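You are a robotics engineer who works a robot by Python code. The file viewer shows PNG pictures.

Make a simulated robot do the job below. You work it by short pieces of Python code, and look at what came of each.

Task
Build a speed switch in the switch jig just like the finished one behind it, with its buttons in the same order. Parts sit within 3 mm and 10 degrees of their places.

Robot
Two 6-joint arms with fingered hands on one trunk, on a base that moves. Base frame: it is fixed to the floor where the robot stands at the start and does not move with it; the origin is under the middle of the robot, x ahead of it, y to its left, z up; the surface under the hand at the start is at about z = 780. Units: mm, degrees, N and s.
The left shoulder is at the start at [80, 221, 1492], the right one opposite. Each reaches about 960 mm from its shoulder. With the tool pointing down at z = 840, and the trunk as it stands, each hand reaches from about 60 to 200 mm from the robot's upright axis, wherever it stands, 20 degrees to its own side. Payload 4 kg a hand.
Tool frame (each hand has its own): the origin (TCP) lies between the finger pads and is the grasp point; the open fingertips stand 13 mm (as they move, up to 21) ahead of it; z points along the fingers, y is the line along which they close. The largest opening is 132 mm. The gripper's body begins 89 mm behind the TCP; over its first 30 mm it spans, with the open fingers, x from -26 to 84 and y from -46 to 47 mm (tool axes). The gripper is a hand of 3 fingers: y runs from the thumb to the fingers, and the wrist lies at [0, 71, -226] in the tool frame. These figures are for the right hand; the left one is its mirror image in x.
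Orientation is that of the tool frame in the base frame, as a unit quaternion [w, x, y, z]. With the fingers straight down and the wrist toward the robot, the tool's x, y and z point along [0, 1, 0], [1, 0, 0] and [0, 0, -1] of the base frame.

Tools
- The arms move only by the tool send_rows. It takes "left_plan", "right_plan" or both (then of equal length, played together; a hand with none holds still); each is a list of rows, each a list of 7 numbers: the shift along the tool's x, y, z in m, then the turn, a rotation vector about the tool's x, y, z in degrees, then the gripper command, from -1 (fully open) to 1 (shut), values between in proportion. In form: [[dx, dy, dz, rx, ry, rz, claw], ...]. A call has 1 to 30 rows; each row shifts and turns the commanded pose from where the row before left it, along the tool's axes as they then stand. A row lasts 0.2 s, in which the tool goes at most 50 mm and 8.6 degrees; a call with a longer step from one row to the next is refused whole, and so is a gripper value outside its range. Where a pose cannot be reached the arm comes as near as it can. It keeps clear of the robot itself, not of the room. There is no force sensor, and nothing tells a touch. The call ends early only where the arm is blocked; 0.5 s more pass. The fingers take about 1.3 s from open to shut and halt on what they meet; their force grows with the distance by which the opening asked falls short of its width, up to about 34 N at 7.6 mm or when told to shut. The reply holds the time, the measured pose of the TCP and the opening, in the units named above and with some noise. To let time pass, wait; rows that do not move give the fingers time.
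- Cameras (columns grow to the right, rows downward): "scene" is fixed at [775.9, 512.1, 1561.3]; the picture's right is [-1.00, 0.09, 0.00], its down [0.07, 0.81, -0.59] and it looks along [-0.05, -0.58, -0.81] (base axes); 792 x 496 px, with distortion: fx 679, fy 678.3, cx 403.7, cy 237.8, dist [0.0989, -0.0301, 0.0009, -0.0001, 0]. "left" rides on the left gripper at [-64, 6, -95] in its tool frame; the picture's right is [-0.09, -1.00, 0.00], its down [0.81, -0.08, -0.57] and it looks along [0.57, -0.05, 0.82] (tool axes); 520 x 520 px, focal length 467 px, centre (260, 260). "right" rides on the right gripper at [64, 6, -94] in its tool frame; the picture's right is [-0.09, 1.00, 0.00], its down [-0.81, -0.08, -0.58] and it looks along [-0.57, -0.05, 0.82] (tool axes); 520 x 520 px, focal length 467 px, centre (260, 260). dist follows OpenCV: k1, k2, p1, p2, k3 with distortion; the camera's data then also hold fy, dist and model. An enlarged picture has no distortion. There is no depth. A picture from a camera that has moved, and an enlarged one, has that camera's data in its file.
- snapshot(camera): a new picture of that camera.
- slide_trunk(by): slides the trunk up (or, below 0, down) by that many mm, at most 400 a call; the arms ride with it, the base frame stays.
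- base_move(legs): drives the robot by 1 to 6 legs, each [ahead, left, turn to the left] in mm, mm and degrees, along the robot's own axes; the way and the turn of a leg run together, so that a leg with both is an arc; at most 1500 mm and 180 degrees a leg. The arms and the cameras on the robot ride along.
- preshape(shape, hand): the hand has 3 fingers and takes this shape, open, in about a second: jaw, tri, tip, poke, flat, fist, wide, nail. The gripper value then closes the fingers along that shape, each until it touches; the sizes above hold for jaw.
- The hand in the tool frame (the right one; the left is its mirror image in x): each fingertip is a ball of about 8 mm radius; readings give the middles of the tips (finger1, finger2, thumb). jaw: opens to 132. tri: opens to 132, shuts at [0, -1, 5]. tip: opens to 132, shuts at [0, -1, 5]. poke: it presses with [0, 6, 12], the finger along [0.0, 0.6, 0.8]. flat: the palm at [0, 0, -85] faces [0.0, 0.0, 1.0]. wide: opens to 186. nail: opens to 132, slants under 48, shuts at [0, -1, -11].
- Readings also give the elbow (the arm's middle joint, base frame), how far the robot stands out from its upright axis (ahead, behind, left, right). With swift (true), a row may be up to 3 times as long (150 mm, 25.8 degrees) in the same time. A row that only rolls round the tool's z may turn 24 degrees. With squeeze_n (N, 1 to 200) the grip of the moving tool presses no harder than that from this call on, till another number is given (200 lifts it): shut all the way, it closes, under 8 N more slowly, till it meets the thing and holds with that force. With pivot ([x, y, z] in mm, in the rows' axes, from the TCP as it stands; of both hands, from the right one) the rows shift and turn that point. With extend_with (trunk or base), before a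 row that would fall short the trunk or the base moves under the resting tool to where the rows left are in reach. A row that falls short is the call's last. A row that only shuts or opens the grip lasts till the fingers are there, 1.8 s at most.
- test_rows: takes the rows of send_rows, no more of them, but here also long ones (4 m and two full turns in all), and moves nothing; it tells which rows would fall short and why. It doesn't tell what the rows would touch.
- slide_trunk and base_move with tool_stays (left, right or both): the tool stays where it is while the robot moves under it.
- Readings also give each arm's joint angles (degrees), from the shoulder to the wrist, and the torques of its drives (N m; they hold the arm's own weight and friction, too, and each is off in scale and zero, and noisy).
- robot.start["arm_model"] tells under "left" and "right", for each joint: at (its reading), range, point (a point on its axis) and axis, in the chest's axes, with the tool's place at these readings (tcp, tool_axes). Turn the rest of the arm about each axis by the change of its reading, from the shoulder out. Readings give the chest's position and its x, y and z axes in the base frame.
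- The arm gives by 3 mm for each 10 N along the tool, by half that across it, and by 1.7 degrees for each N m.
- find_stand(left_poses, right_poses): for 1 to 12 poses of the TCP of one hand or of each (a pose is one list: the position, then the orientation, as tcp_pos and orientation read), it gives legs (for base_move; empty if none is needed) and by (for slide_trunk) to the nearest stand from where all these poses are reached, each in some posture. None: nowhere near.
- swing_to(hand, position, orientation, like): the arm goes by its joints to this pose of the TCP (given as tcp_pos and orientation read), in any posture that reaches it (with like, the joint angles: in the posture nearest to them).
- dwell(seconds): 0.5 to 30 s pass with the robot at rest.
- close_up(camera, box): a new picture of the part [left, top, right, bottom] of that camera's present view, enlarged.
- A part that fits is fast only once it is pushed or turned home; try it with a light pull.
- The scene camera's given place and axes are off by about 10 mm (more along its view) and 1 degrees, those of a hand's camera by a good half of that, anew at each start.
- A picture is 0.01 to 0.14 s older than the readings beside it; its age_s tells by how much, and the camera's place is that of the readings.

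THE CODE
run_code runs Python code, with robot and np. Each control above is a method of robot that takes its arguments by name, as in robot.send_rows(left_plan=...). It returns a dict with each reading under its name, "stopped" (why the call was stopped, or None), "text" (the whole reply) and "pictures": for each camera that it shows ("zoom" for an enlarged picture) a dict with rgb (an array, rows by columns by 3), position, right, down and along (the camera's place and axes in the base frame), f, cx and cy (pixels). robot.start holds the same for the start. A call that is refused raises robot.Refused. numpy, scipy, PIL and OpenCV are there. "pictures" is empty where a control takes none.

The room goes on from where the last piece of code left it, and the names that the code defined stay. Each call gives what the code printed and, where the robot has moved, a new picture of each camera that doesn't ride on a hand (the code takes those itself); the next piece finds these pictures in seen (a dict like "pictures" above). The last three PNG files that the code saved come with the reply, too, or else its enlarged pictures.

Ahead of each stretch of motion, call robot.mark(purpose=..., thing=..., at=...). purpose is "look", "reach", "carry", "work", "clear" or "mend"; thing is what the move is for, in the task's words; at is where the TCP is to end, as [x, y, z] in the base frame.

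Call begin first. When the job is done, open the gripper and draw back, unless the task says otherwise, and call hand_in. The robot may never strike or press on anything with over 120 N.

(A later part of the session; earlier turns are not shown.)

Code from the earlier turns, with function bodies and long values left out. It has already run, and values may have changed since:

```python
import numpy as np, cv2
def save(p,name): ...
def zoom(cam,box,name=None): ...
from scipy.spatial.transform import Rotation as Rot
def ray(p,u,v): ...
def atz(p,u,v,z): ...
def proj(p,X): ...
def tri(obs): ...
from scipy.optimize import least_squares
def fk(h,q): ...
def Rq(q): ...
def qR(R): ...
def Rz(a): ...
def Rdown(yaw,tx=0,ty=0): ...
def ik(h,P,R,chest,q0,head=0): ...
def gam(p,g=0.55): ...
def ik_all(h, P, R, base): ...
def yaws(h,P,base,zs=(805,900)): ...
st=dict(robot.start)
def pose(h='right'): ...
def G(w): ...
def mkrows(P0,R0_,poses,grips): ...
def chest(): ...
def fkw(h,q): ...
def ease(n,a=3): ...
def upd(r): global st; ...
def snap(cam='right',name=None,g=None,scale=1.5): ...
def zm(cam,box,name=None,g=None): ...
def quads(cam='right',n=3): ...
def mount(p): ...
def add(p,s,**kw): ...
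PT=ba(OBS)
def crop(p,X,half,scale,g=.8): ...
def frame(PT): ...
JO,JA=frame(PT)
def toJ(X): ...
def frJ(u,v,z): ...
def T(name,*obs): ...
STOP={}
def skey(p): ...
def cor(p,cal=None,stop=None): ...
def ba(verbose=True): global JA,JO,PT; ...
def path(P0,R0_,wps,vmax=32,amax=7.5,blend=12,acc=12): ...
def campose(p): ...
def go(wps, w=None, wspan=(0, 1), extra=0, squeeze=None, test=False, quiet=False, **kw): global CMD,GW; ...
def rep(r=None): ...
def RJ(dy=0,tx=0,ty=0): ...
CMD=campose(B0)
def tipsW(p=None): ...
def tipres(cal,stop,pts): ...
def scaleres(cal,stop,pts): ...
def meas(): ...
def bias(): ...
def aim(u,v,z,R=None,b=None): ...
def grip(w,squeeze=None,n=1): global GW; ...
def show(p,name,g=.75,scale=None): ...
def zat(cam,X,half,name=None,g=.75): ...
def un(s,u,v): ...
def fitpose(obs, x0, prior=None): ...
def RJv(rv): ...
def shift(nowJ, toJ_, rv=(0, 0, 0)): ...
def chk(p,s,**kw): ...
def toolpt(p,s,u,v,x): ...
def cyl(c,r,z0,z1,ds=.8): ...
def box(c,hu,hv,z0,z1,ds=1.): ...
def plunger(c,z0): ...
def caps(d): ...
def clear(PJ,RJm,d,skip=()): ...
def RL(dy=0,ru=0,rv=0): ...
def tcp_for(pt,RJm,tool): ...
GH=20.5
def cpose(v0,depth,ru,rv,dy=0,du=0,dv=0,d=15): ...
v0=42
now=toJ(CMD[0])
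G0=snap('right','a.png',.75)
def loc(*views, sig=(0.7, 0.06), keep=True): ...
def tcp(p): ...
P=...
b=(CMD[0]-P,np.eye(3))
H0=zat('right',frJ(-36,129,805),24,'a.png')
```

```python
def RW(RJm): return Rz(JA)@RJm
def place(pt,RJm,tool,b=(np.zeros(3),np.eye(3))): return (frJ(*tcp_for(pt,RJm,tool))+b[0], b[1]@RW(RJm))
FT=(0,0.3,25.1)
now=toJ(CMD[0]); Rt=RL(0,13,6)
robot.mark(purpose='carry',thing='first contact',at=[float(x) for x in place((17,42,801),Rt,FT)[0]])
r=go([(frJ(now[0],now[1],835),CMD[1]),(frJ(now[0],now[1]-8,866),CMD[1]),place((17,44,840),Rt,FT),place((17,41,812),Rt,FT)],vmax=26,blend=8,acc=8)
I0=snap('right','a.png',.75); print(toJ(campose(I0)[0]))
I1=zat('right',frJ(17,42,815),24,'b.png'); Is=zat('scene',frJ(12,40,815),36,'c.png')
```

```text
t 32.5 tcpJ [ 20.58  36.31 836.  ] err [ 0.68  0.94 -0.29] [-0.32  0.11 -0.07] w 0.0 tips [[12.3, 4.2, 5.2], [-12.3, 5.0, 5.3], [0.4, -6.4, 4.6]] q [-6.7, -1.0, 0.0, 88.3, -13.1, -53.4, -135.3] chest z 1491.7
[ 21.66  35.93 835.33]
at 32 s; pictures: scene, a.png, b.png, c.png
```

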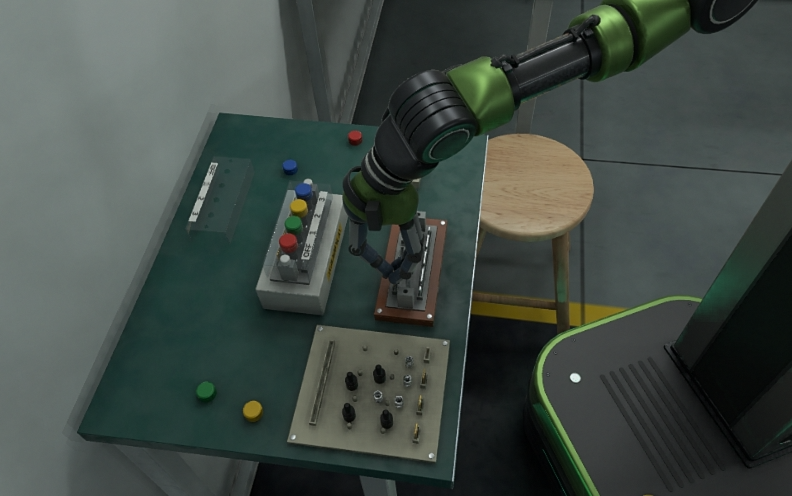

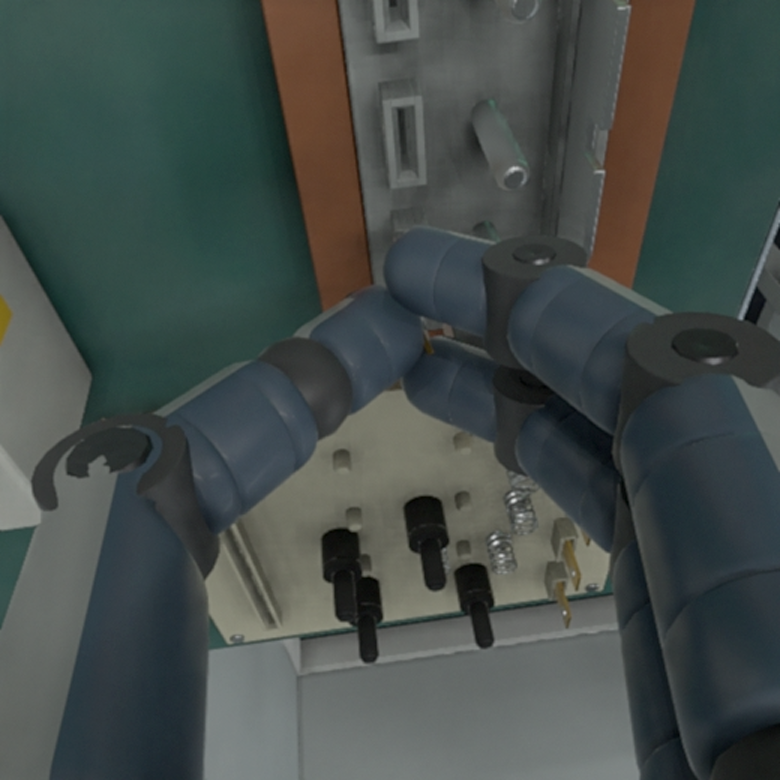

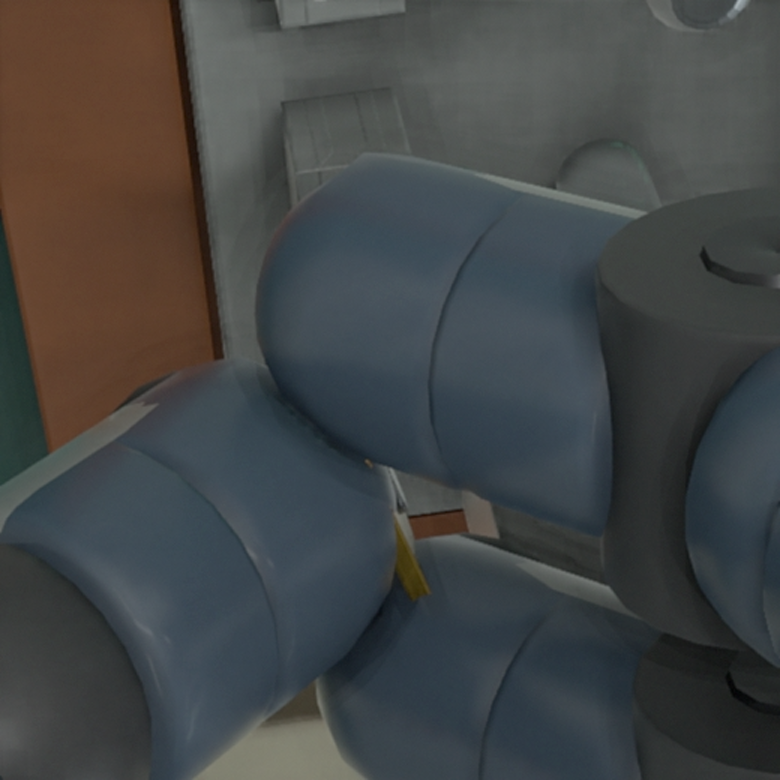

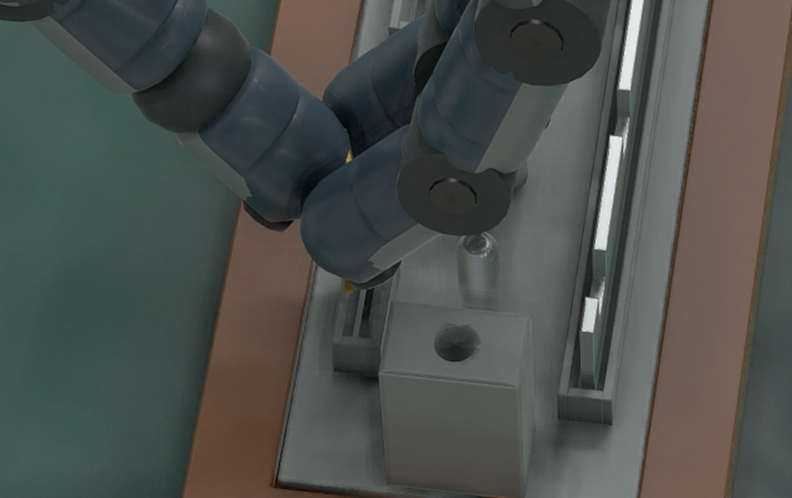

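```python
I2=zm('right',[245,185,315,255]); show(I2,'a.png',g=.6)
Is2=zat('scene',frJ(19,44,818),19,'b.png',g=.6)
I3=zm('right',[235,0,415,180]); show(I3,'c.png')
```

```text
at 32 s; pictures: a.png, b.png, c.png
```

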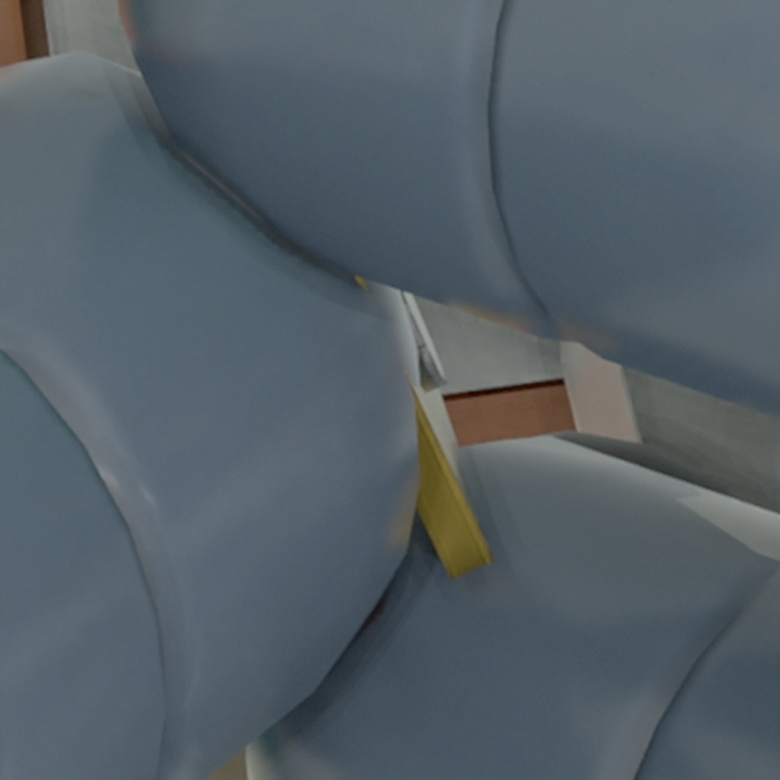

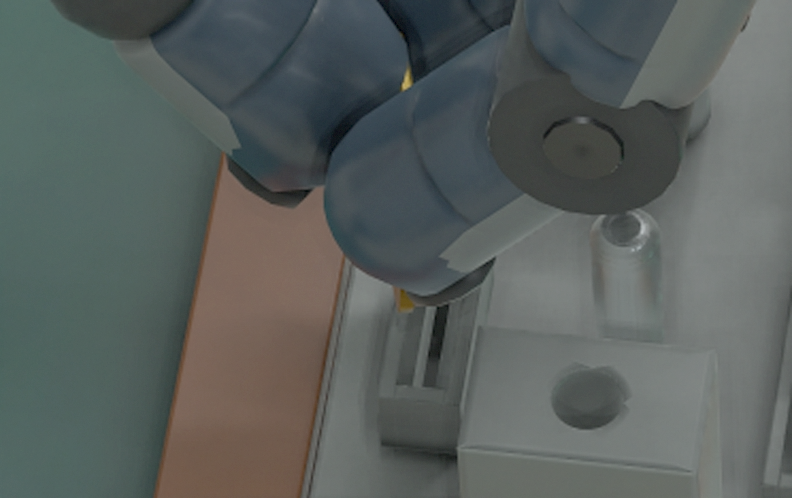

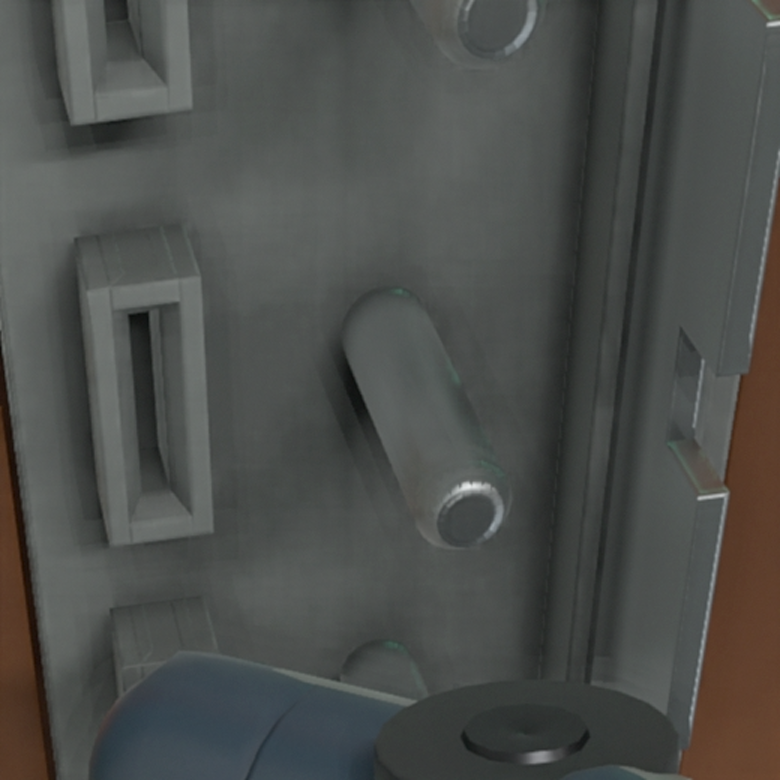

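```python
P,R=loc((I3,1.5,dict(p2=(470,517),p1=(499,18))),(I0,1.5,dict(Kfl=(237,639),Knl=(592,588),PC=(434,582),PD=(484,641),PB=(368,654))),keep=False)
def sceneoff(p,**kw):
    out=[]
    for n,uv in kw.items(): out.append(toJ(atz(cor(p),*uv,PT[n][2]))-toJ(PT[n]))
    return np.array(out)
print('plate shift',sceneoff(Is,Hl=(457,342),p3=(479,244)),'slot3',toJ(atz(cor(Is2),381,398,804.5)),toJ(atz(cor(Is2),459,403,804.5)))
print('slot2',[toJ(atz(cor(I3),*un(1.5,*uv),804.5)) for uv in[(86,291),(200,277),(111,546),(213,533),(112,288),(180,280),(130,544),(192,535)]])
def linres(p,s,uv,A,B):
    q=cor(p); a,b=proj(q,np.array([A,B])); x=np.array(un(s,*uv)); t=(b-a)/np.linalg.norm(b-a)
    return (t[0]*(x-a)[1]-t[1]*(x-a)[0])*np.linalg.norm(A-q['position'])/q['f']
def ptres(p,s,uv,A):
    q=cor(p); return (proj(q,A)[0]-un(s,*uv))*np.linalg.norm(A-q['position'])/q['f']
CW,CH,CT=11.6,23.3,1.4
def cmodel(x):
    Rm=Rot.from_rotvec(np.radians(x[3:6])).as_matrix(); return lambda a,b,c: frJ(*(x[:3]+Rm@np.array([a*CT/2,b*CW/2,c*CH])))
def f(x):
    m=cmodel(x); top=R.T@(m(0,0,1)-P); Rm=Rot.from_rotvec(np.radians(x[3:6])).as_matrix()
    rel=np.degrees(Rot.from_matrix((Rz(-JA)@R@RL().T).T@Rm).as_rotvec())
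    return np.r_[ptres(I2,1.5,(493,561),m(-1,1,1))/[.1,.4],linres(I2,1.5,(361,277),m(-1,-1,1),m(-1,1,1))/.1,linres(I2,1.5,(412,383),m(-1,-1,1),m(-1,1,1))/.1,
      ptres(Is2,1,(406,310),m(0,1,0))/.2,linres(Is2,1,(408,80),m(0,-1,1),m(0,1,1))/.3,(top[2]-1.8)/1.,top[0]/1.,rel[0]/3]
s=least_squares(f,[17,41,812,13,6,10]); print(s.x,np.round(s.fun,1)); m=cmodel(s.x)
print('foot corners',toJ(m(0,-1,0)),toJ(m(0,1,0)),'top in tool',R.T@(m(0,-1,1)-P),R.T@(m(0,1,1)-P),'foot tool',R.T@(m(0,0,0)-P))
xc=s.x
```

```text
loc [-0.11  0.37  0.25  0.02 -0.    0.12] res [0.6 0.2 2.7 2.  2.1 1.4 2.7] tcpJ [ 21.29  36.28 835.6 ]
plate shift [[-0.57 -0.62  0.  ]
 [-0.55 -0.17  0.  ]] slot3 [ 19.91  50.56 804.5 ] [ 13.23  50.22 804.5 ]
slot2 [array([ 20.7 ,   5.12, 804.5 ]), array([ 13.48,   5.16, 804.5 ]), array([ 20.51,  23.26, 804.5 ]), array([ 13.37,  23.29, 804.5 ]), array([ 19.05,   5.14, 804.5 ]), array([ 14.75,   5.19, 804.5 ]), array([ 19.19,  23.3 , 804.5 ]), array([ 14.84,  23.23, 804.5 ])]
[ 19.8   41.01 811.04  13.91  -2.88  17.27] [ 0.4  0.1  0.2 -0.1 -0.  -0.1 -1.6  0.1  1.4  0.1]
foot corners [ 21.54  35.64 809.71] [ 18.06  46.38 812.37] top in tool [ 6.9  -0.19  1.81] [-4.13  3.39  1.96] foot tool [ 0.81 -1.09 25.02]
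at 32 s; pictures: none, as the robot has not moved
```

```python
def RV(rv): return Rot.from_rotvec(np.radians(rv)).as_matrix()
PJ=toJ(P); RJm=Rz(-JA)@R; Rc=RV(xc[3:6])
HR=Rc.T@RJm; HP=Rc.T@(PJ-xc[:3])     # hand in the contact's frame
def Rplate(ru,rv,yw): return RV([0,rv,0])@RV([ru,0,0])@RV([0,0,yw])
def slotfit(foot,Rm,c):
    worst=9
    for a in(-1,1):
        for b in(-1,1):
            for h in np.arange(0,9,.5):
                p=foot+Rm@[a*CT/2,b*CW/2,h]; d=804.5-p[2]
                if d>=0:
                    k=min(d/5,1); worst=min(worst,2.15-1.2*k-abs(p[0]-c[0]),7.5-1.2*k-abs(p[1]-c[1]))
    return round(worst,1)
for depth in(1.5,3):
  for yw in(0,5,10):
    for ru in(10,14,18):
        out=[]
        for rv in(0,5,10):
            Rm=Rplate(ru,rv,yw); foot=np.array([17,42+0.3,804.5-depth]); out.append((clear(foot+Rm@HP,Rm@HR,11)[:2],slotfit(foot,Rm,(17,42))))
        print(depth,'yaw',yw,'ru',ru,out)
```

```text
1.5 yaw 0 ru 10 [((-1.5, 'block1'), np.float64(0.8)), ((0.3, 'block1'), np.float64(0.8)), ((2.3, 'block1'), np.float64(0.7))]
1.5 yaw 0 ru 14 [((0.1, 'block1'), np.float64(0.8)), ((1.8, 'block1'), np.float64(0.6)), ((3.6, 'block1'), np.float64(0.6))]
1.5 yaw 0 ru 18 [((1.8, 'block1'), np.float64(0.7)), ((3.3, 'block1'), np.float64(0.5)), ((5.0, 'block1'), np.float64(0.4))]
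1.5 yaw 5 ru 10 [((-2.1, 'block1'), np.float64(0.3)), ((-0.4, 'block1'), np.float64(0.4)), ((1.5, 'block1'), np.float64(0.5))]
1.5 yaw 5 ru 14 [((-0.4, 'block1'), np.float64(0.3)), ((1.1, 'block1'), np.float64(0.4)), ((2.8, 'block1'), np.float64(0.5))]
1.5 yaw 5 ru 18 [((1.3, 'block1'), np.float64(0.2)), ((2.6, 'block1'), np.float64(0.3)), ((4.2, 'block1'), np.float64(0.4))]
1.5 yaw 10 ru 10 [((-2.5, 'block1'), np.float64(-0.1)), ((-1.1, 'block1'), np.float64(-0.1)), ((0.7, 'block1'), np.float64(-0.0))]
1.5 yaw 10 ru 14 [((-0.8, 'block1'), np.float64(-0.2)), ((0.5, 'block1'), np.float64(-0.1)), ((2.1, 'block1'), np.float64(-0.0))]
1.5 yaw 10 ru 18 [((1.0, 'block1'), np.float64(-0.3)), ((2.1, 'block1'), np.float64(-0.2)), ((3.6, 'block1'), np.float64(-0.1))]
3 yaw 0 ru 10 [((-2.1, 'block1'), np.float64(0.5)), ((-0.3, 'block1'), np.float64(0.4)), ((1.8, 'block1'), np.float64(0.4))]
3 yaw 0 ru 14 [((-0.3, 'block1'), np.float64(0.4)), ((1.3, 'block1'), np.float64(0.3)), ((3.1, 'block1'), np.float64(0.2))]
3 yaw 0 ru 18 [((1.5, 'block1'), np.float64(0.3)), ((2.9, 'block1'), np.float64(0.2)), ((4.6, 'block1'), np.float64(0.0))]
3 yaw 5 ru 10 [((-2.6, 'block1'), np.float64(-0.0)), ((-1.0, 'block1'), np.float64(0.1)), ((1.0, 'block1'), np.float64(0.1))]
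3 yaw 5 ru 14 [((-0.8, 'block1'), np.float64(-0.1)), ((0.6, 'block1'), np.float64(-0.0)), ((2.4, 'block1'), np.float64(0.1))]
3 yaw 5 ru 18 [((1.1, 'block1'), np.float64(-0.2)), ((2.3, 'block1'), np.float64(-0.1)), ((3.9, 'block1'), np.float64(0.1))]
3 yaw 10 ru 10 [((-2.8, 'block1'), np.float64(-0.5)), ((-1.5, 'block1'), np.float64(-0.4)), ((0.3, 'block1'), np.float64(-0.4))]
3 yaw 10 ru 14 [((-1.0, 'block1'), np.float64(-0.6)), ((0.2, 'block1'), np.float64(-0.5)), ((1.8, 'block1'), np.float64(-0.4))]
3 yaw 10 ru 18 [((0.8, 'block1'), np.float64(-0.7)), ((1.9, 'block1'), np.float64(-0.6)), ((3.3, 'block1'), np.float64(-0.4))]
at 32 s; pictures: none, as the robot has not moved
```

```python
def handfor(foot,Rm): return frJ(*(np.array(foot)+Rm@HP)), RW(Rm@HR)
def track(target,P,R):
    # command that takes the true pose (P,R) to target, keeping the present offset
    return (target[0]+CMD[0]-P, CMD[1]@R.T@target[1])
Rm=Rplate(14,7,1)
T1=handfor((16.7,41.4,807.3),Rm); print(clear(toJ(T1[0]),Rz(-JA)@T1[1],11))
r=go([track(T1,P,R)],vmax=8,amax=4,acc=4,extra=1)
J0=zm('right',[200,0,420,220]); show(J0,'a.png'); print(toJ(campose(J0)[0]),toJ(T1[0]))
J2=zm('right',[245,185,315,255]); show(J2,'b.png',g=.6,scale=1)
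Js=zat('scene',frJ(14,44,816),22,'c.png',g=.6)
```

```text
(4.0, 'block1', 4)
t 34.2 tcpJ [ 22.31  34.26 831.  ] err [ 1.9  -1.   -0.96] [-0.13 -0.01  0.06] w 0.0 tips [[12.3, 4.2, 5.2], [-12.3, 5.0, 5.3], [0.4, -6.4, 4.6]] q [-4.9, 4.5, 0.0, 82.4, -12.9, -65.9, -122.5] chest z 1491.7
[ 21.19  34.96 831.8 ] [ 21.8   36.18 831.27]
at 34 s; pictures: scene, a.png, b.png, c.png
```

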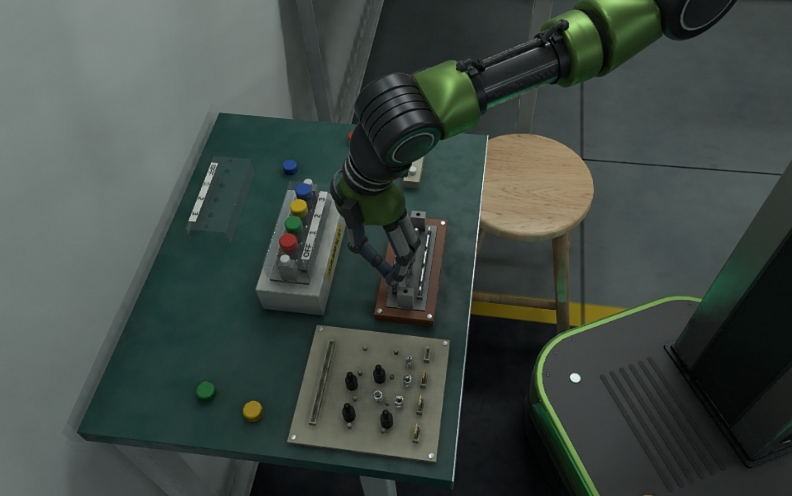

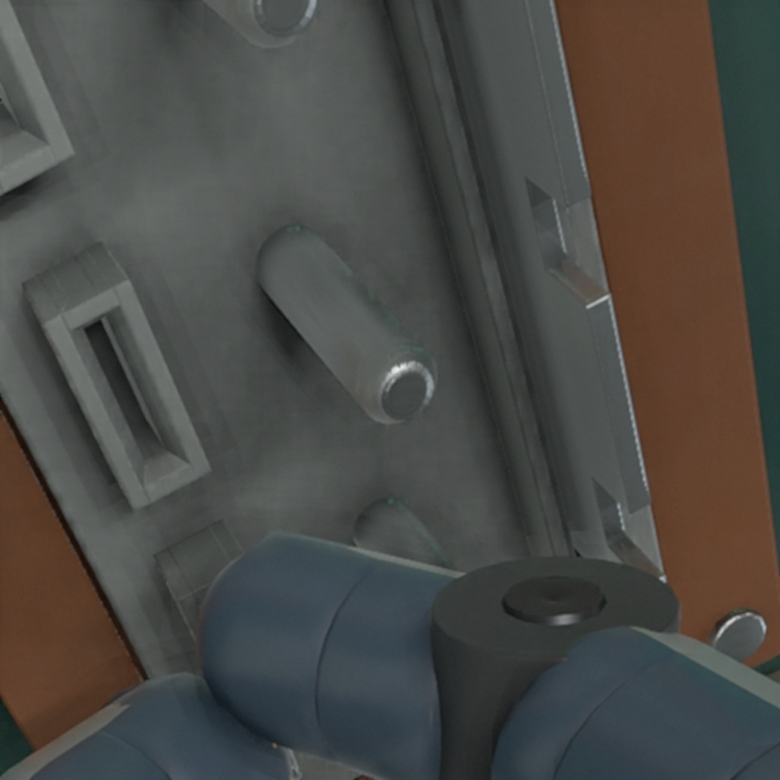

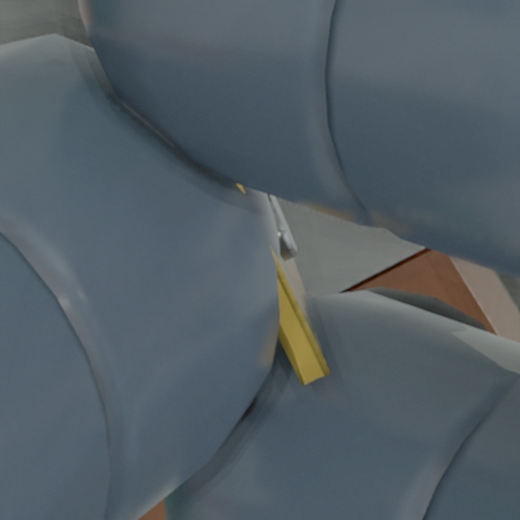

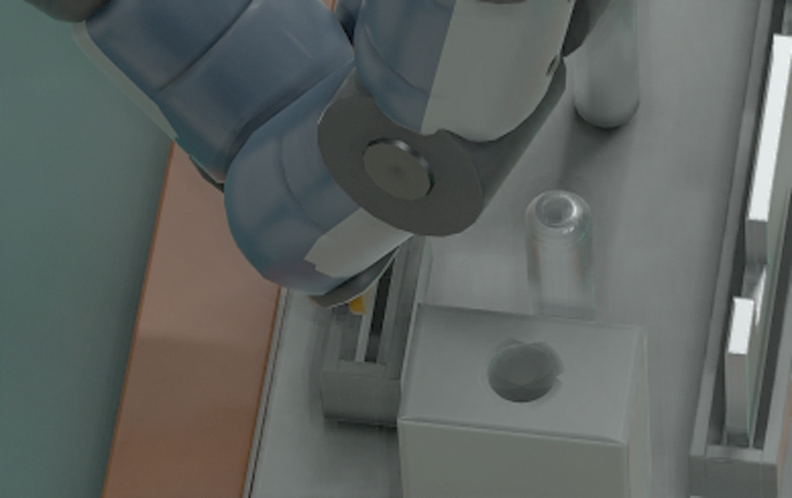

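```python
PO=np.array([-0.5,-0.4,0])
def pl_(u,v,z): return (u+PO[0],v+PO[1],z)
def POST(i): return pl_(0,-42+28*i,821.4)
def SLOT(i,a,b): return pl_(17+3.55*a,-42+28*i+9.05*b,804.5)
P,R=loc((J0,1.5,{POST(2):(405,391),POST(1):(283,8),SLOT(2,1,-1):(41,323),SLOT(2,-1,-1):(129,279),SLOT(2,1,1):(134,509),SLOT(2,-1,1):(211,468),SLOT(1,-1,1):(72,154),'Jnl':(739,634)}))
def held(P,R):
    Rm=Rz(-JA)@R@HR.T; return toJ(P)-Rm@HP,Rm
foot,Rm_=held(P,R); cor1=foot+Rm_@[0,CW/2,0]; print('foot',foot,'corners',foot-Rm_@[0,CW/2,0],cor1)
print('scene corner',toJ(atz(cor(Js),355,314,cor1[2])),'slot',toJ(atz(cor(Js),323,370,804.5)),toJ(atz(cor(Js),399,375,804.5)),sceneoff(Js,Hl=(524,371),p3=(556,210)))
```

```text
loc [ 0.69 -0.25 -0.69 -0.01 -0.01 -0.05] res [0.6 2.1 1.4 0.7 0.2 0.6 1.2 3.3] tcpJ [ 22.01  34.87 831.11]
foot [ 16.93  40.13 807.15] corners [ 16.86  34.51 805.73] [ 17.    45.76 808.56]
scene corner [ 17.63  46.57 808.56] slot [ 20.13  50.24 804.5 ] [ 13.32  49.91 804.5 ] [[-0.44 -0.61 -0.  ]
 [-0.07 -0.28  0.  ]]
at 34 s; pictures: none, as the robot has not moved
```

```python
def rel(du,dv,dz): return (CMD[0]+Rz(JA)@np.array([du,dv,dz],float),CMD[1])
r=go([rel(-.6,.9,-1.5),rel(-.6,1.1,-5.8)],vmax=2.5,acc=2,blend=0)
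K0=zm('right',[200,0,420,220]); show(K0,'a.png'); print(toJ(campose(K0)[0]))
K2=zm('right',[245,185,315,255]); show(K2,'b.png',g=.6,scale=1)
Ks=zat('scene',frJ(14,44,816),22,'c.png',g=.6)
```

```text
t 35.3 tcpJ [ 19.92  36.04 826.4 ] err [ 0.11 -0.32  0.24] [-0.12  0.13  0.18] w 0.0 tips [[12.3, 4.2, 5.2], [-12.3, 5.0, 5.3], [0.4, -6.4, 4.6]] q [-5.1, 4.6, 0.0, 81.5, -13.1, -65.2, -122.1] chest z 1491.7
[ 20.97  36.56 826.02]
at 35 s; pictures: scene, a.png, b.png, c.png
```

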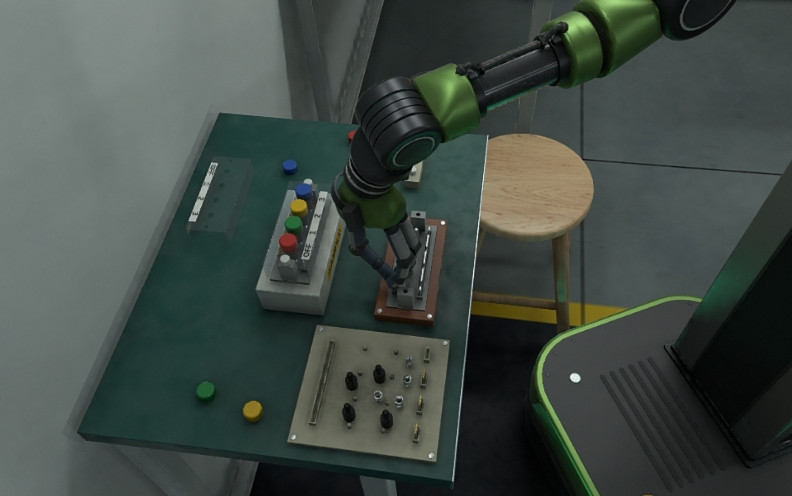

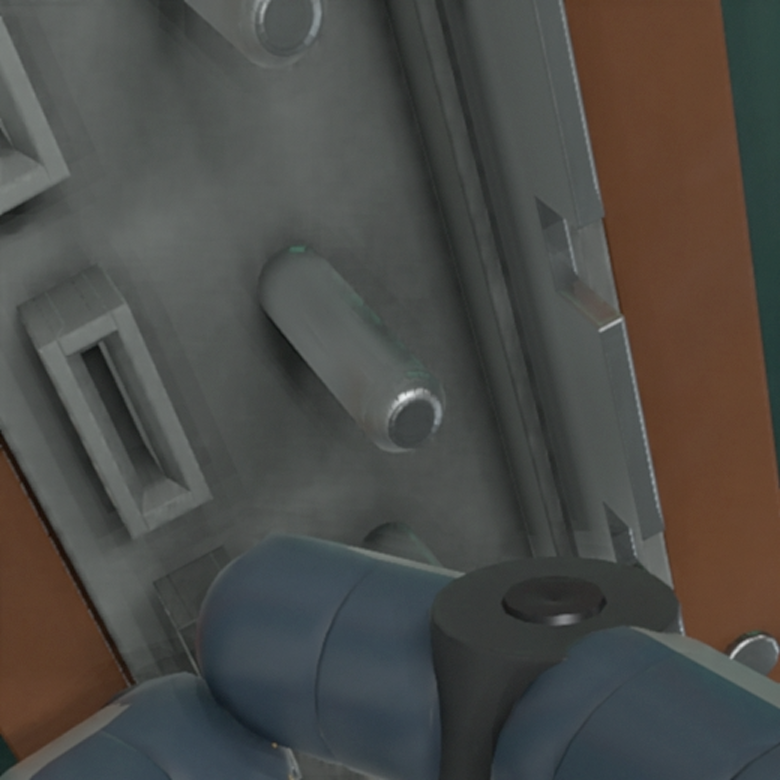

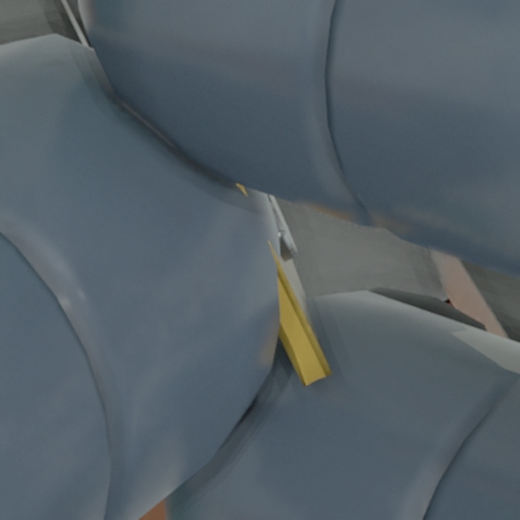

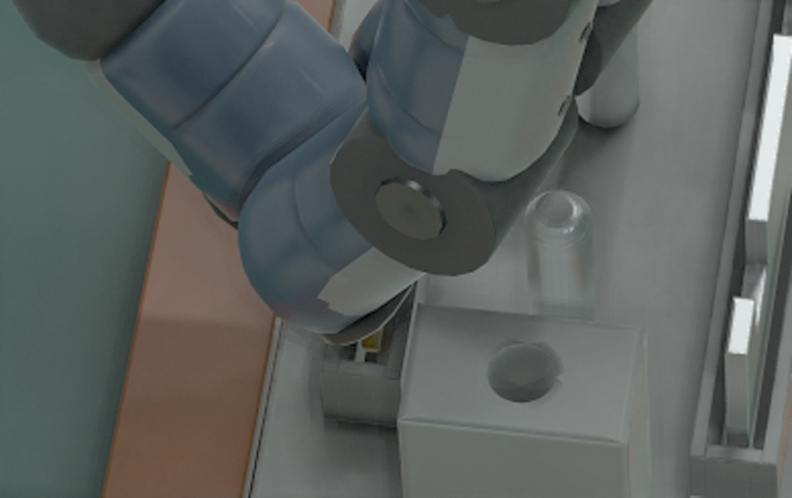

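```python
P,R=loc((K0,1.5,{POST(2):(412,420),POST(1):(287,23),SLOT(2,1,-1):(37,350),SLOT(2,-1,-1):(127,304),SLOT(2,1,1):(133,540),SLOT(2,-1,1):(212,497),SLOT(1,-1,1):(68,173)}))
foot,Rm_=held(P,R); cor1=foot+Rm_@[0,CW/2,0]; print('foot',foot,'corners',foot-Rm_@[0,CW/2,0],cor1)
print('scene corner',toJ(atz(cor(Ks),371,350,cor1[2])))
for dz in(0,-1,-2,-3): print(dz,[clear(toJ(P)-PO+[0,0,dz],Rz(-JA)@R,d) for d in(11,17,21,25)],slotfit(foot-PO+[0,0,dz],Rm_,(17,42)))
```

```text
loc [-0.38 -0.59 -0.2  -0.01  0.   -0.01] res [0.7 0.9 0.9 1.  0.5 0.8 1.7] tcpJ [ 20.74  35.89 825.81]
foot [ 15.54  41.13 801.86] corners [ 15.47  35.51 800.46] [ 15.62  46.76 803.27]
scene corner [ 16.36  46.89 803.27]
0 [(1.9, 'block1', 4), (-0.1, 'block1', 4), (-1.4, 'block1', 4), (-2.5, 'block1', 4)] -0.5
-1 [(1.6, 'block1', 4), (-0.3, 'block1', 4), (-1.6, 'block1', 4), (-2.7, 'block1', 4)] -0.8
-2 [(1.4, 'block1', 4), (-0.6, 'block1', 4), (-1.7, 'block1', 4), (-2.8, 'block1', 4)] -0.8
-3 [(1.1, 'block1', 4), (-0.8, 'block1', 4), (-1.9, 'block1', 4), (-2.8, 'block1', 4)] -0.8
at 35 s; pictures: none, as the robot has not moved
```

```python
r=go([rel(.9,.2,-1.4)],vmax=2,acc=2,blend=0,quiet=True)
robot.mark(purpose='clear',thing='first contact',at=[float(x) for x in CMD[0]+[0,0,25]])
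r=go([(CMD[0]+CMD[1]@np.array([0,-2.2,0]),CMD[1])],w=4,vmax=.8,acc=2,blend=0,extra=2)
L0_=zm('right',[200,120,360,280]); show(L0_,'a.png',g=.6); print(toJ(campose(L0_)[0]))
Ls=zat('scene',frJ(14,44,816),22,'c.png',g=.6)
```

```text
t 37.8 tcpJ [ 24.4   34.56 822.1 ] err [ 1.66 -1.44 -2.  ] [-0.12  0.13  0.18] w 3.7 tips [[12.4, 9.3, 4.7], [-11.9, 9.9, 5.3], [0.0, -9.7, 3.5]] q [-4.8, 5.1, 0.0, 80.1, -13.0, -64.3, -122.2] chest z 1491.7
[ 24.1   35.83 821.75]
at 38 s; pictures: scene, a.png, c.png
```

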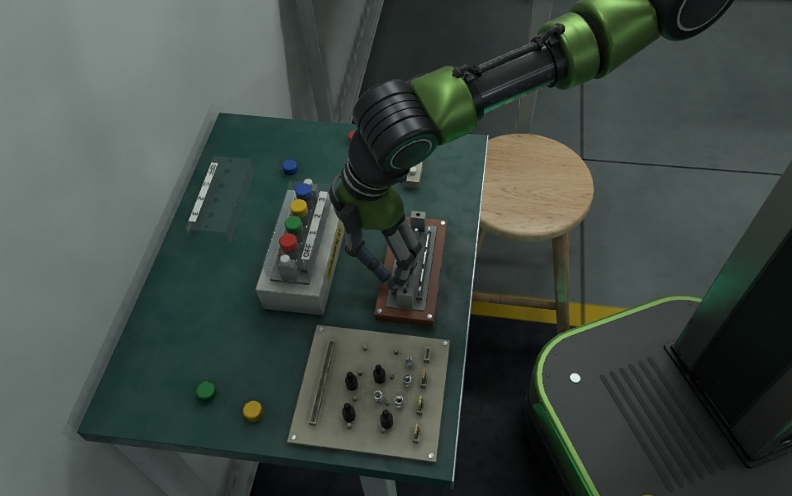

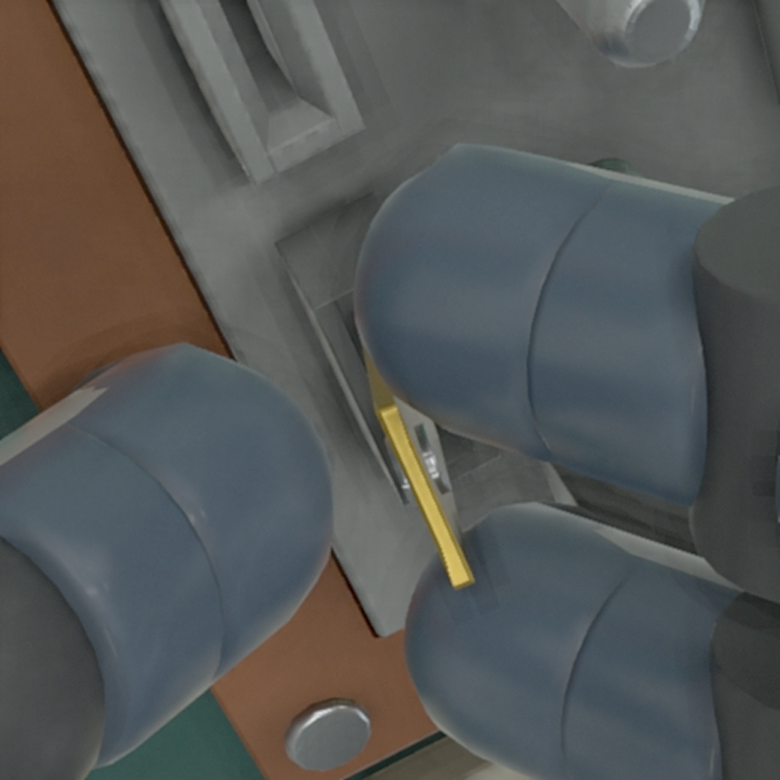

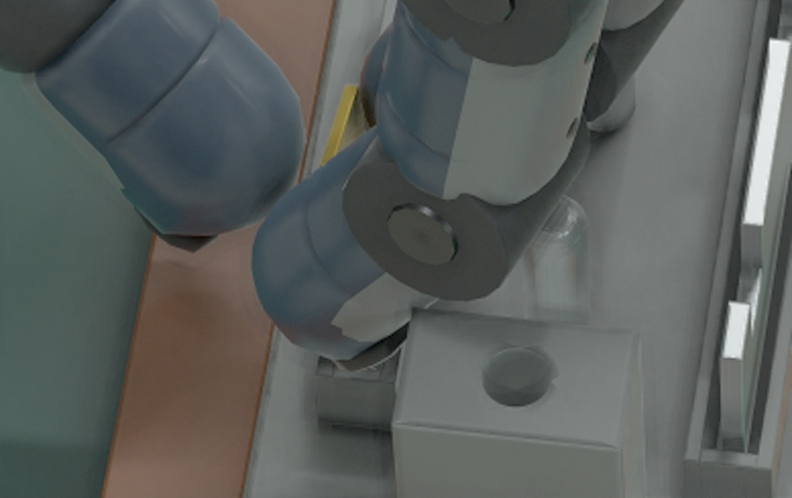

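```python
o=sceneoff(Ls,Hl=(519,375)); print(o); PO=np.array([0.0,0.1,0])
P,R=loc((L0_,1.5,{POST(2):(659,30),SLOT(2,1,1):(253,183),SLOT(2,-1,1):(364,128),'Jfl':(329,735),SLOT(3,1,-1):(314,309)}))
X,e=tri([(cor(L0_),*un(1.5,388,410)),(cor(Ls),351,87)]); print(toJ(X),e, [toJ(atz(cor(L0_),*un(1.5,462,585),X[2]+k)) for k in(0,1,2,3)])
print(clear(toJ(P),Rz(-JA)@R,19.3))
for t in tipsW(L0_): print(toJ(t))
```

```text
[[-0.07 -0.16  0.  ]]
loc [-0.16 -0.58 -0.29 -0.02 -0.   -0.01] res [0.8 1.1 0.2 1.  0.6] tcpJ [ 24.11  35.21 821.44]
[ 20.    29.83 819.59] [0.1, 0.1] [array([ 20.2 ,  44.98, 819.59]), array([ 20.26,  43.94, 820.59]), array([ 20.32,  42.89, 821.59]), array([ 20.38,  41.85, 822.59])]
(0.6, 'block1', 4)
[ 10.54  27.82 817.97]
[ 17.51  50.8  821.8 ]
[ 32.2   34.25 815.56]
at 38 s; pictures: none, as the robot has not moved
```

```python
def thumb(d): return np.array([0,-8.2-(d-13.9)/2,3.8])
Rnow=Rz(-JA)@R; print(np.degrees(Rot.from_matrix(Rnow@RL().T).as_rotvec()))
for d in(19.3,26):
    print(d,'as is',[clear(tcp_for(pt,Rnow,thumb(d)),Rnow,d) for pt in((20.1,31.5,827),(17,39.5,826.5))])
    for dy in(-10,0,10):
        for ru,rv in((14,16),(18,20),(10,20)):
            Rm=RL(dy,ru,rv); print('  ',dy,ru,rv,[clear(tcp_for(pt,Rm,thumb(d)),Rm,d) for pt in((20.1,31.5,827),(17,39.5,826.5))])
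```

```text
[ 12.66  15.84 -16.94]
19.3 as is [(2.1, 'block1', 4), (-3.5, 'block1', 4)]
   -10 14 16 [(2.5, 'post2', 0), (-2.4, 'block1', 4)]
   -10 18 20 [(3.0, 'post2', 0), (-0.3, 'block1', 4)]
   -10 10 20 [(3.9, 'block1', 4), (-2.4, 'block1', 4)]
   0 14 16 [(-0.6, 'post2', 0), (-0.4, 'block1', 4)]
   0 18 20 [(-0.2, 'post2', 0), (1.4, 'block1', 4)]
   0 10 20 [(1.3, 'post2', 0), (-0.2, 'block1', 4)]
   10 14 16 [(-2.6, 'post2', 0), (1.5, 'post2', 0)]
   10 18 20 [(-2.5, 'post2', 0), (1.6, 'post2', 0)]
   10 10 20 [(-0.5, 'post2', 0), (2.7, 'block1', 4)]
26 as is [(1.9, 'block1', 4), (-1.6, 'block1', 4)]
   -10 14 16 [(4.4, 'block1', 4), (-0.8, 'block1', 4)]
   -10 18 20 [(6.6, 'block1', 4), (1.9, 'block1', 4)]
   -10 10 20 [(4.5, 'block1', 4), (-0.4, 'block1', 4)]
   0 14 16 [(2.2, 'post2', 0), (1.0, 'block1', 4)]
   0 18 20 [(2.8, 'post2', 0), (3.4, 'block1', 4)]
   0 10 20 [(4.1, 'post2', 0), (1.6, 'block1', 4)]
   10 14 16 [(-1.3, 'post2', 0), (3.0, 'post2', 0)]
   10 18 20 [(-0.8, 'post2', 0), (3.3, 'post2', 0)]
   10 10 20 [(1.3, 'post2', 0), (4.5, 'post2', 0)]
at 38 s; pictures: none, as the robot has not moved
```

```python
robot.mark(purpose='work',thing='first contact (press it upright and home)',at=[float(x) for x in place((17,39.5,827),RL(-5,16,22),thumb(28))[0]])
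Rp=RL(-5,16,22)
r=go([rel(0,0,18),track(place((20.1,31.5,833),Rp,thumb(28)),P,R)],w=12,wspan=(.4,.9),vmax=9,amax=5,acc=5,blend=4,extra=1)
M0=zm('right',[130,0,430,300]); show(M0,'a.png',g=.7); print(toJ(campose(M0)[0]),[toJ(t) for t in tipsW(M0)])
Ms=zat('scene',frJ(14,40,820),26,'c.png',g=.6)
```

```text
t 39.9 tcpJ [  7.32  30.72 845.6 ] err [ 1.21 -1.02  0.59] [ 0.13 -0.1  -0.05] w 12.9 tips [[12.0, 14.1, 4.9], [-11.5, 13.6, 5.0], [0.1, -14.9, 4.3]] q [-0.8, 4.4, 0.0, 83.9, 0.7, -67.0, -140.5] chest z 1491.7
[  8.3   30.7  843.38] [array([ -8.09,  20.94, 841.68]), array([ -4.51,  43.55, 847.  ]), array([ 20.41,  31.31, 833.71])]
at 40 s; pictures: scene, a.png, c.png
```

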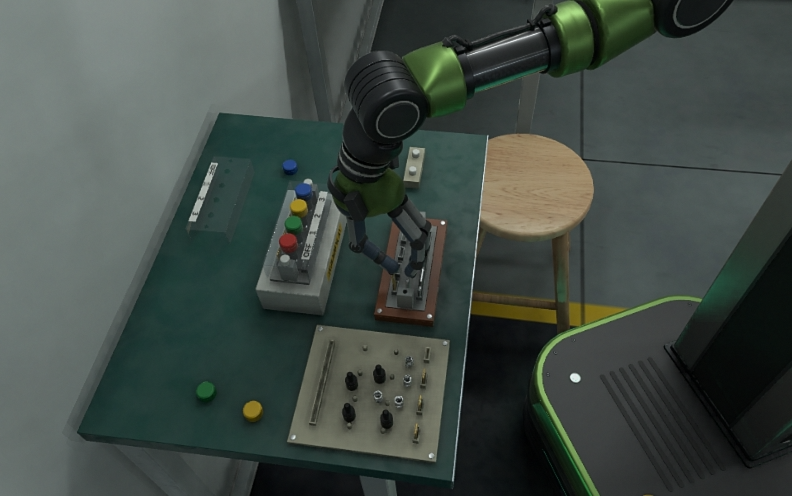

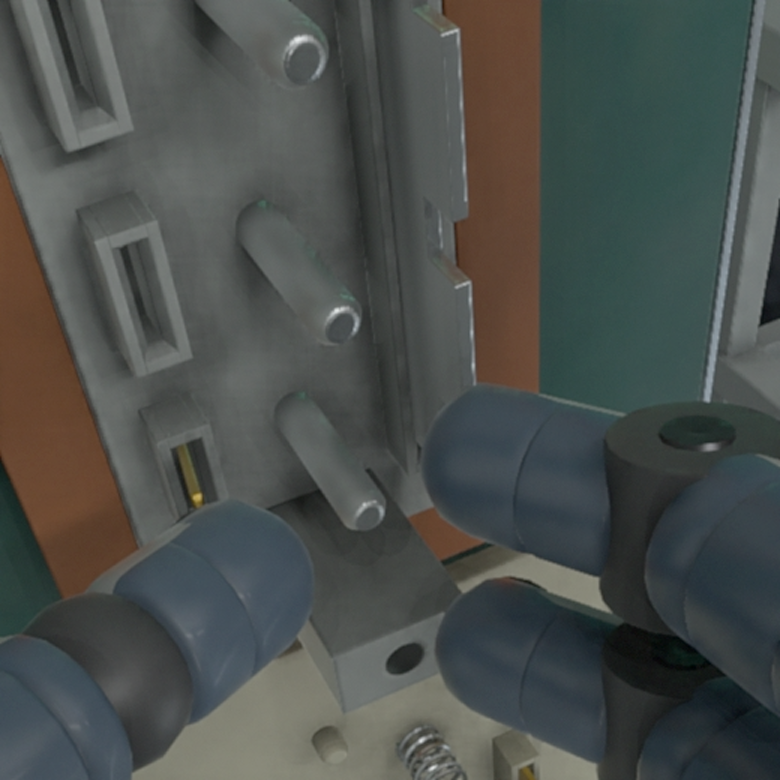

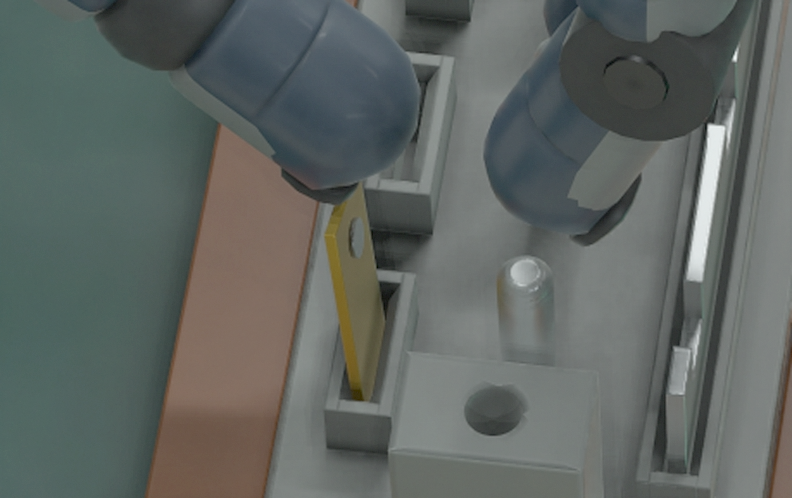

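```python
P,R=loc((M0,1.5,{POST(1):(303,62),POST(2):(341,327),POST(3):(367,517),pl_(0,63,828):(405,659),SLOT(2,1,1):(136,376),SLOT(2,-1,1):(191,358),SLOT(2,1,-1):(97,241),SLOT(1,-1,1):(133,130)}))
th=toJ(P+R@np.array(st['right_fingertips'][2])); print('thumb',th)
print('top +v',toJ(atz(cor(Ms),329,234,823)),'top -v',toJ(atz(cor(M0),*un(1.5,197,497),819.6)))
d0=np.array([20.1,31.8,827.6])-th; d1=np.array([16.8,38.8,826.3])-th
r=go([rel(*d0),rel(*d1)],vmax=2.5,acc=2,blend=0.5,extra=1)
N0=zm('right',[130,0,430,300]); show(N0,'a.png',g=.7); print([toJ(t) for t in tipsW(N0)])
Ns=zat('scene',frJ(14,40,820),26,'c.png',g=.6)
```

```text
loc [-0.02  0.58  0.12  0.   -0.    0.  ] res [0.5 0.2 0.6 0.6 1.1 0.3 1.5 0.4] tcpJ [  8.14  31.27 843.51]
thumb [ 20.24  31.87 833.84]
top +v [ 20.79  40.91 823.  ] top -v [ 19.85  30.63 819.6 ]
t 41.8 tcpJ [  5.92  39.44 837.2 ] err [ 3.26  0.77 -0.28] [ 0.09 -0.2   0.11] w 11.0 tips [[12.0, 14.1, 4.9], [-11.5, 13.6, 5.0], [-0.4, -13.7, 3.9]] q [-2.0, 4.8, 0.0, 82.3, 0.1, -65.7, -139.2] chest z 1492.4
[array([-10.73,  30.13, 834.56]), array([ -7.15,  52.74, 839.9 ]), array([ 16.91,  40.89, 827.63])]
at 42 s; pictures: scene, a.png, c.png
```

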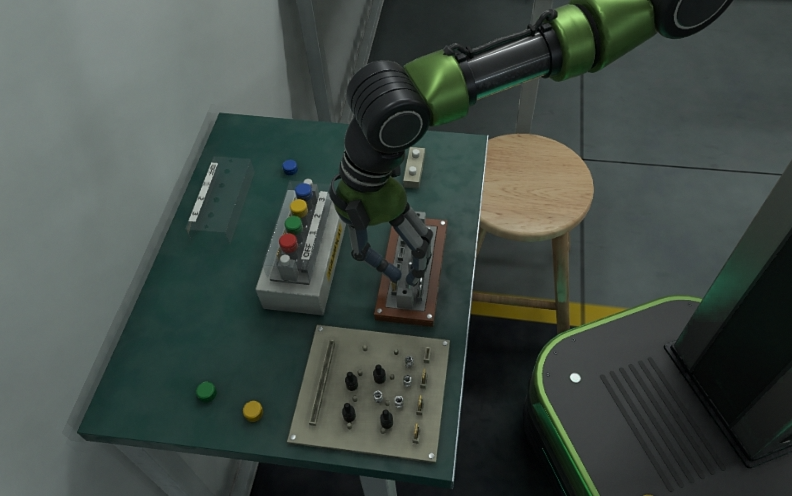

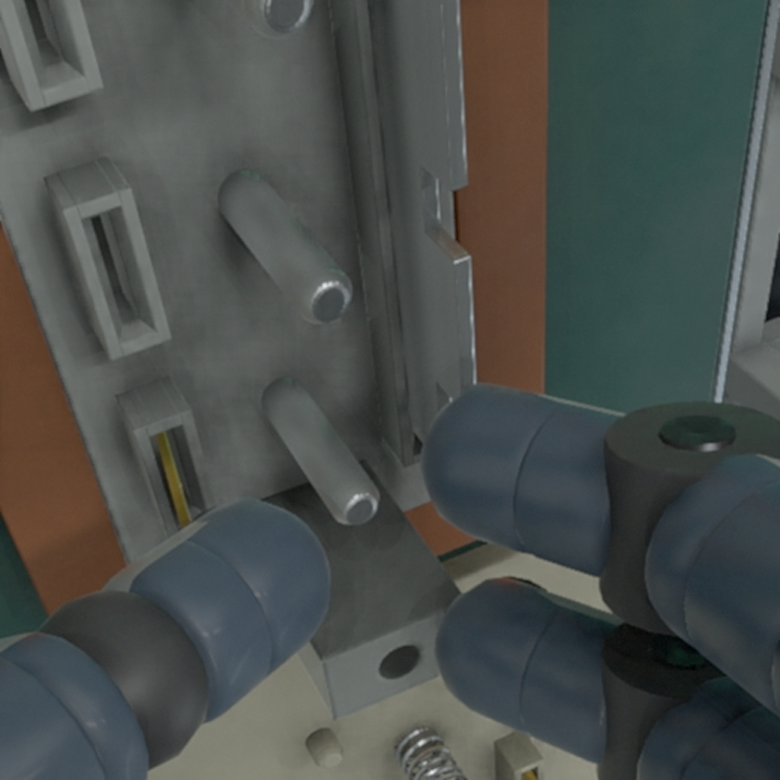

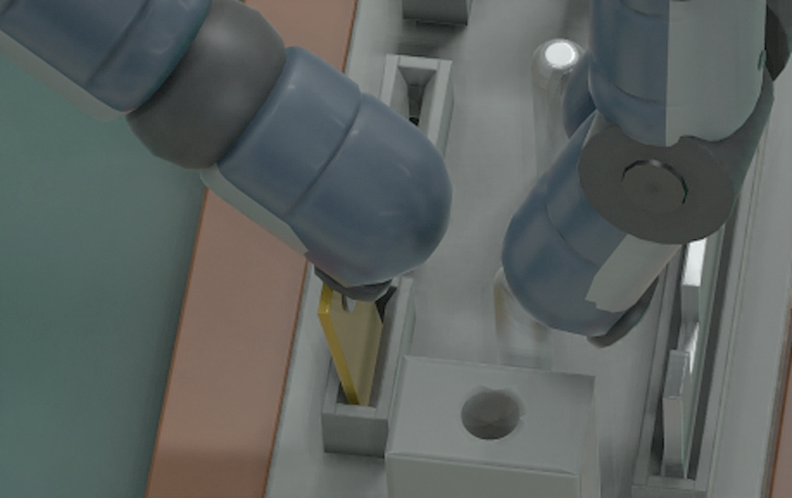

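```python
print('pressed: top +v',toJ(atz(cor(Ns),322,314,820.3)),sceneoff(Ns,Hl=(490,413),p2=(560,52)))
robot.mark(purpose='clear',thing='first contact',at=[float(x) for x in rel(0,0,14)[0]])
r=go([rel(2,-2,14)],vmax=8,acc=5,blend=0)
N1=zm('right',[130,0,430,300]); show(N1,'a.png',g=.7); print([toJ(t) for t in tipsW(N1)])
Ns1=zat('scene',frJ(14,40,820),26,'c.png',g=.6)
```

```text
pressed: top +v [ 20.37  49.06 820.3 ] [[ 0.4   0.44  0.  ]
 [ 0.33  0.31 -0.  ]]
t 42.9 tcpJ [  5.42  36.85 848.5 ] err [ 0.76  0.18 -2.98] [0.15 0.04 0.13] w 12.5 tips [[12.0, 14.1, 4.9], [-11.5, 13.6, 5.0], [-0.1, -16.2, 3.2]] q [-1.7, 4.4, 0.0, 84.8, 0.4, -67.9, -139.5] chest z 1492.7
[array([-10.73,  26.98, 846.85]), array([ -7.13,  49.58, 852.21]), array([ 19.41,  37.18, 839.43])]
at 43 s; pictures: scene, a.png, c.png
```

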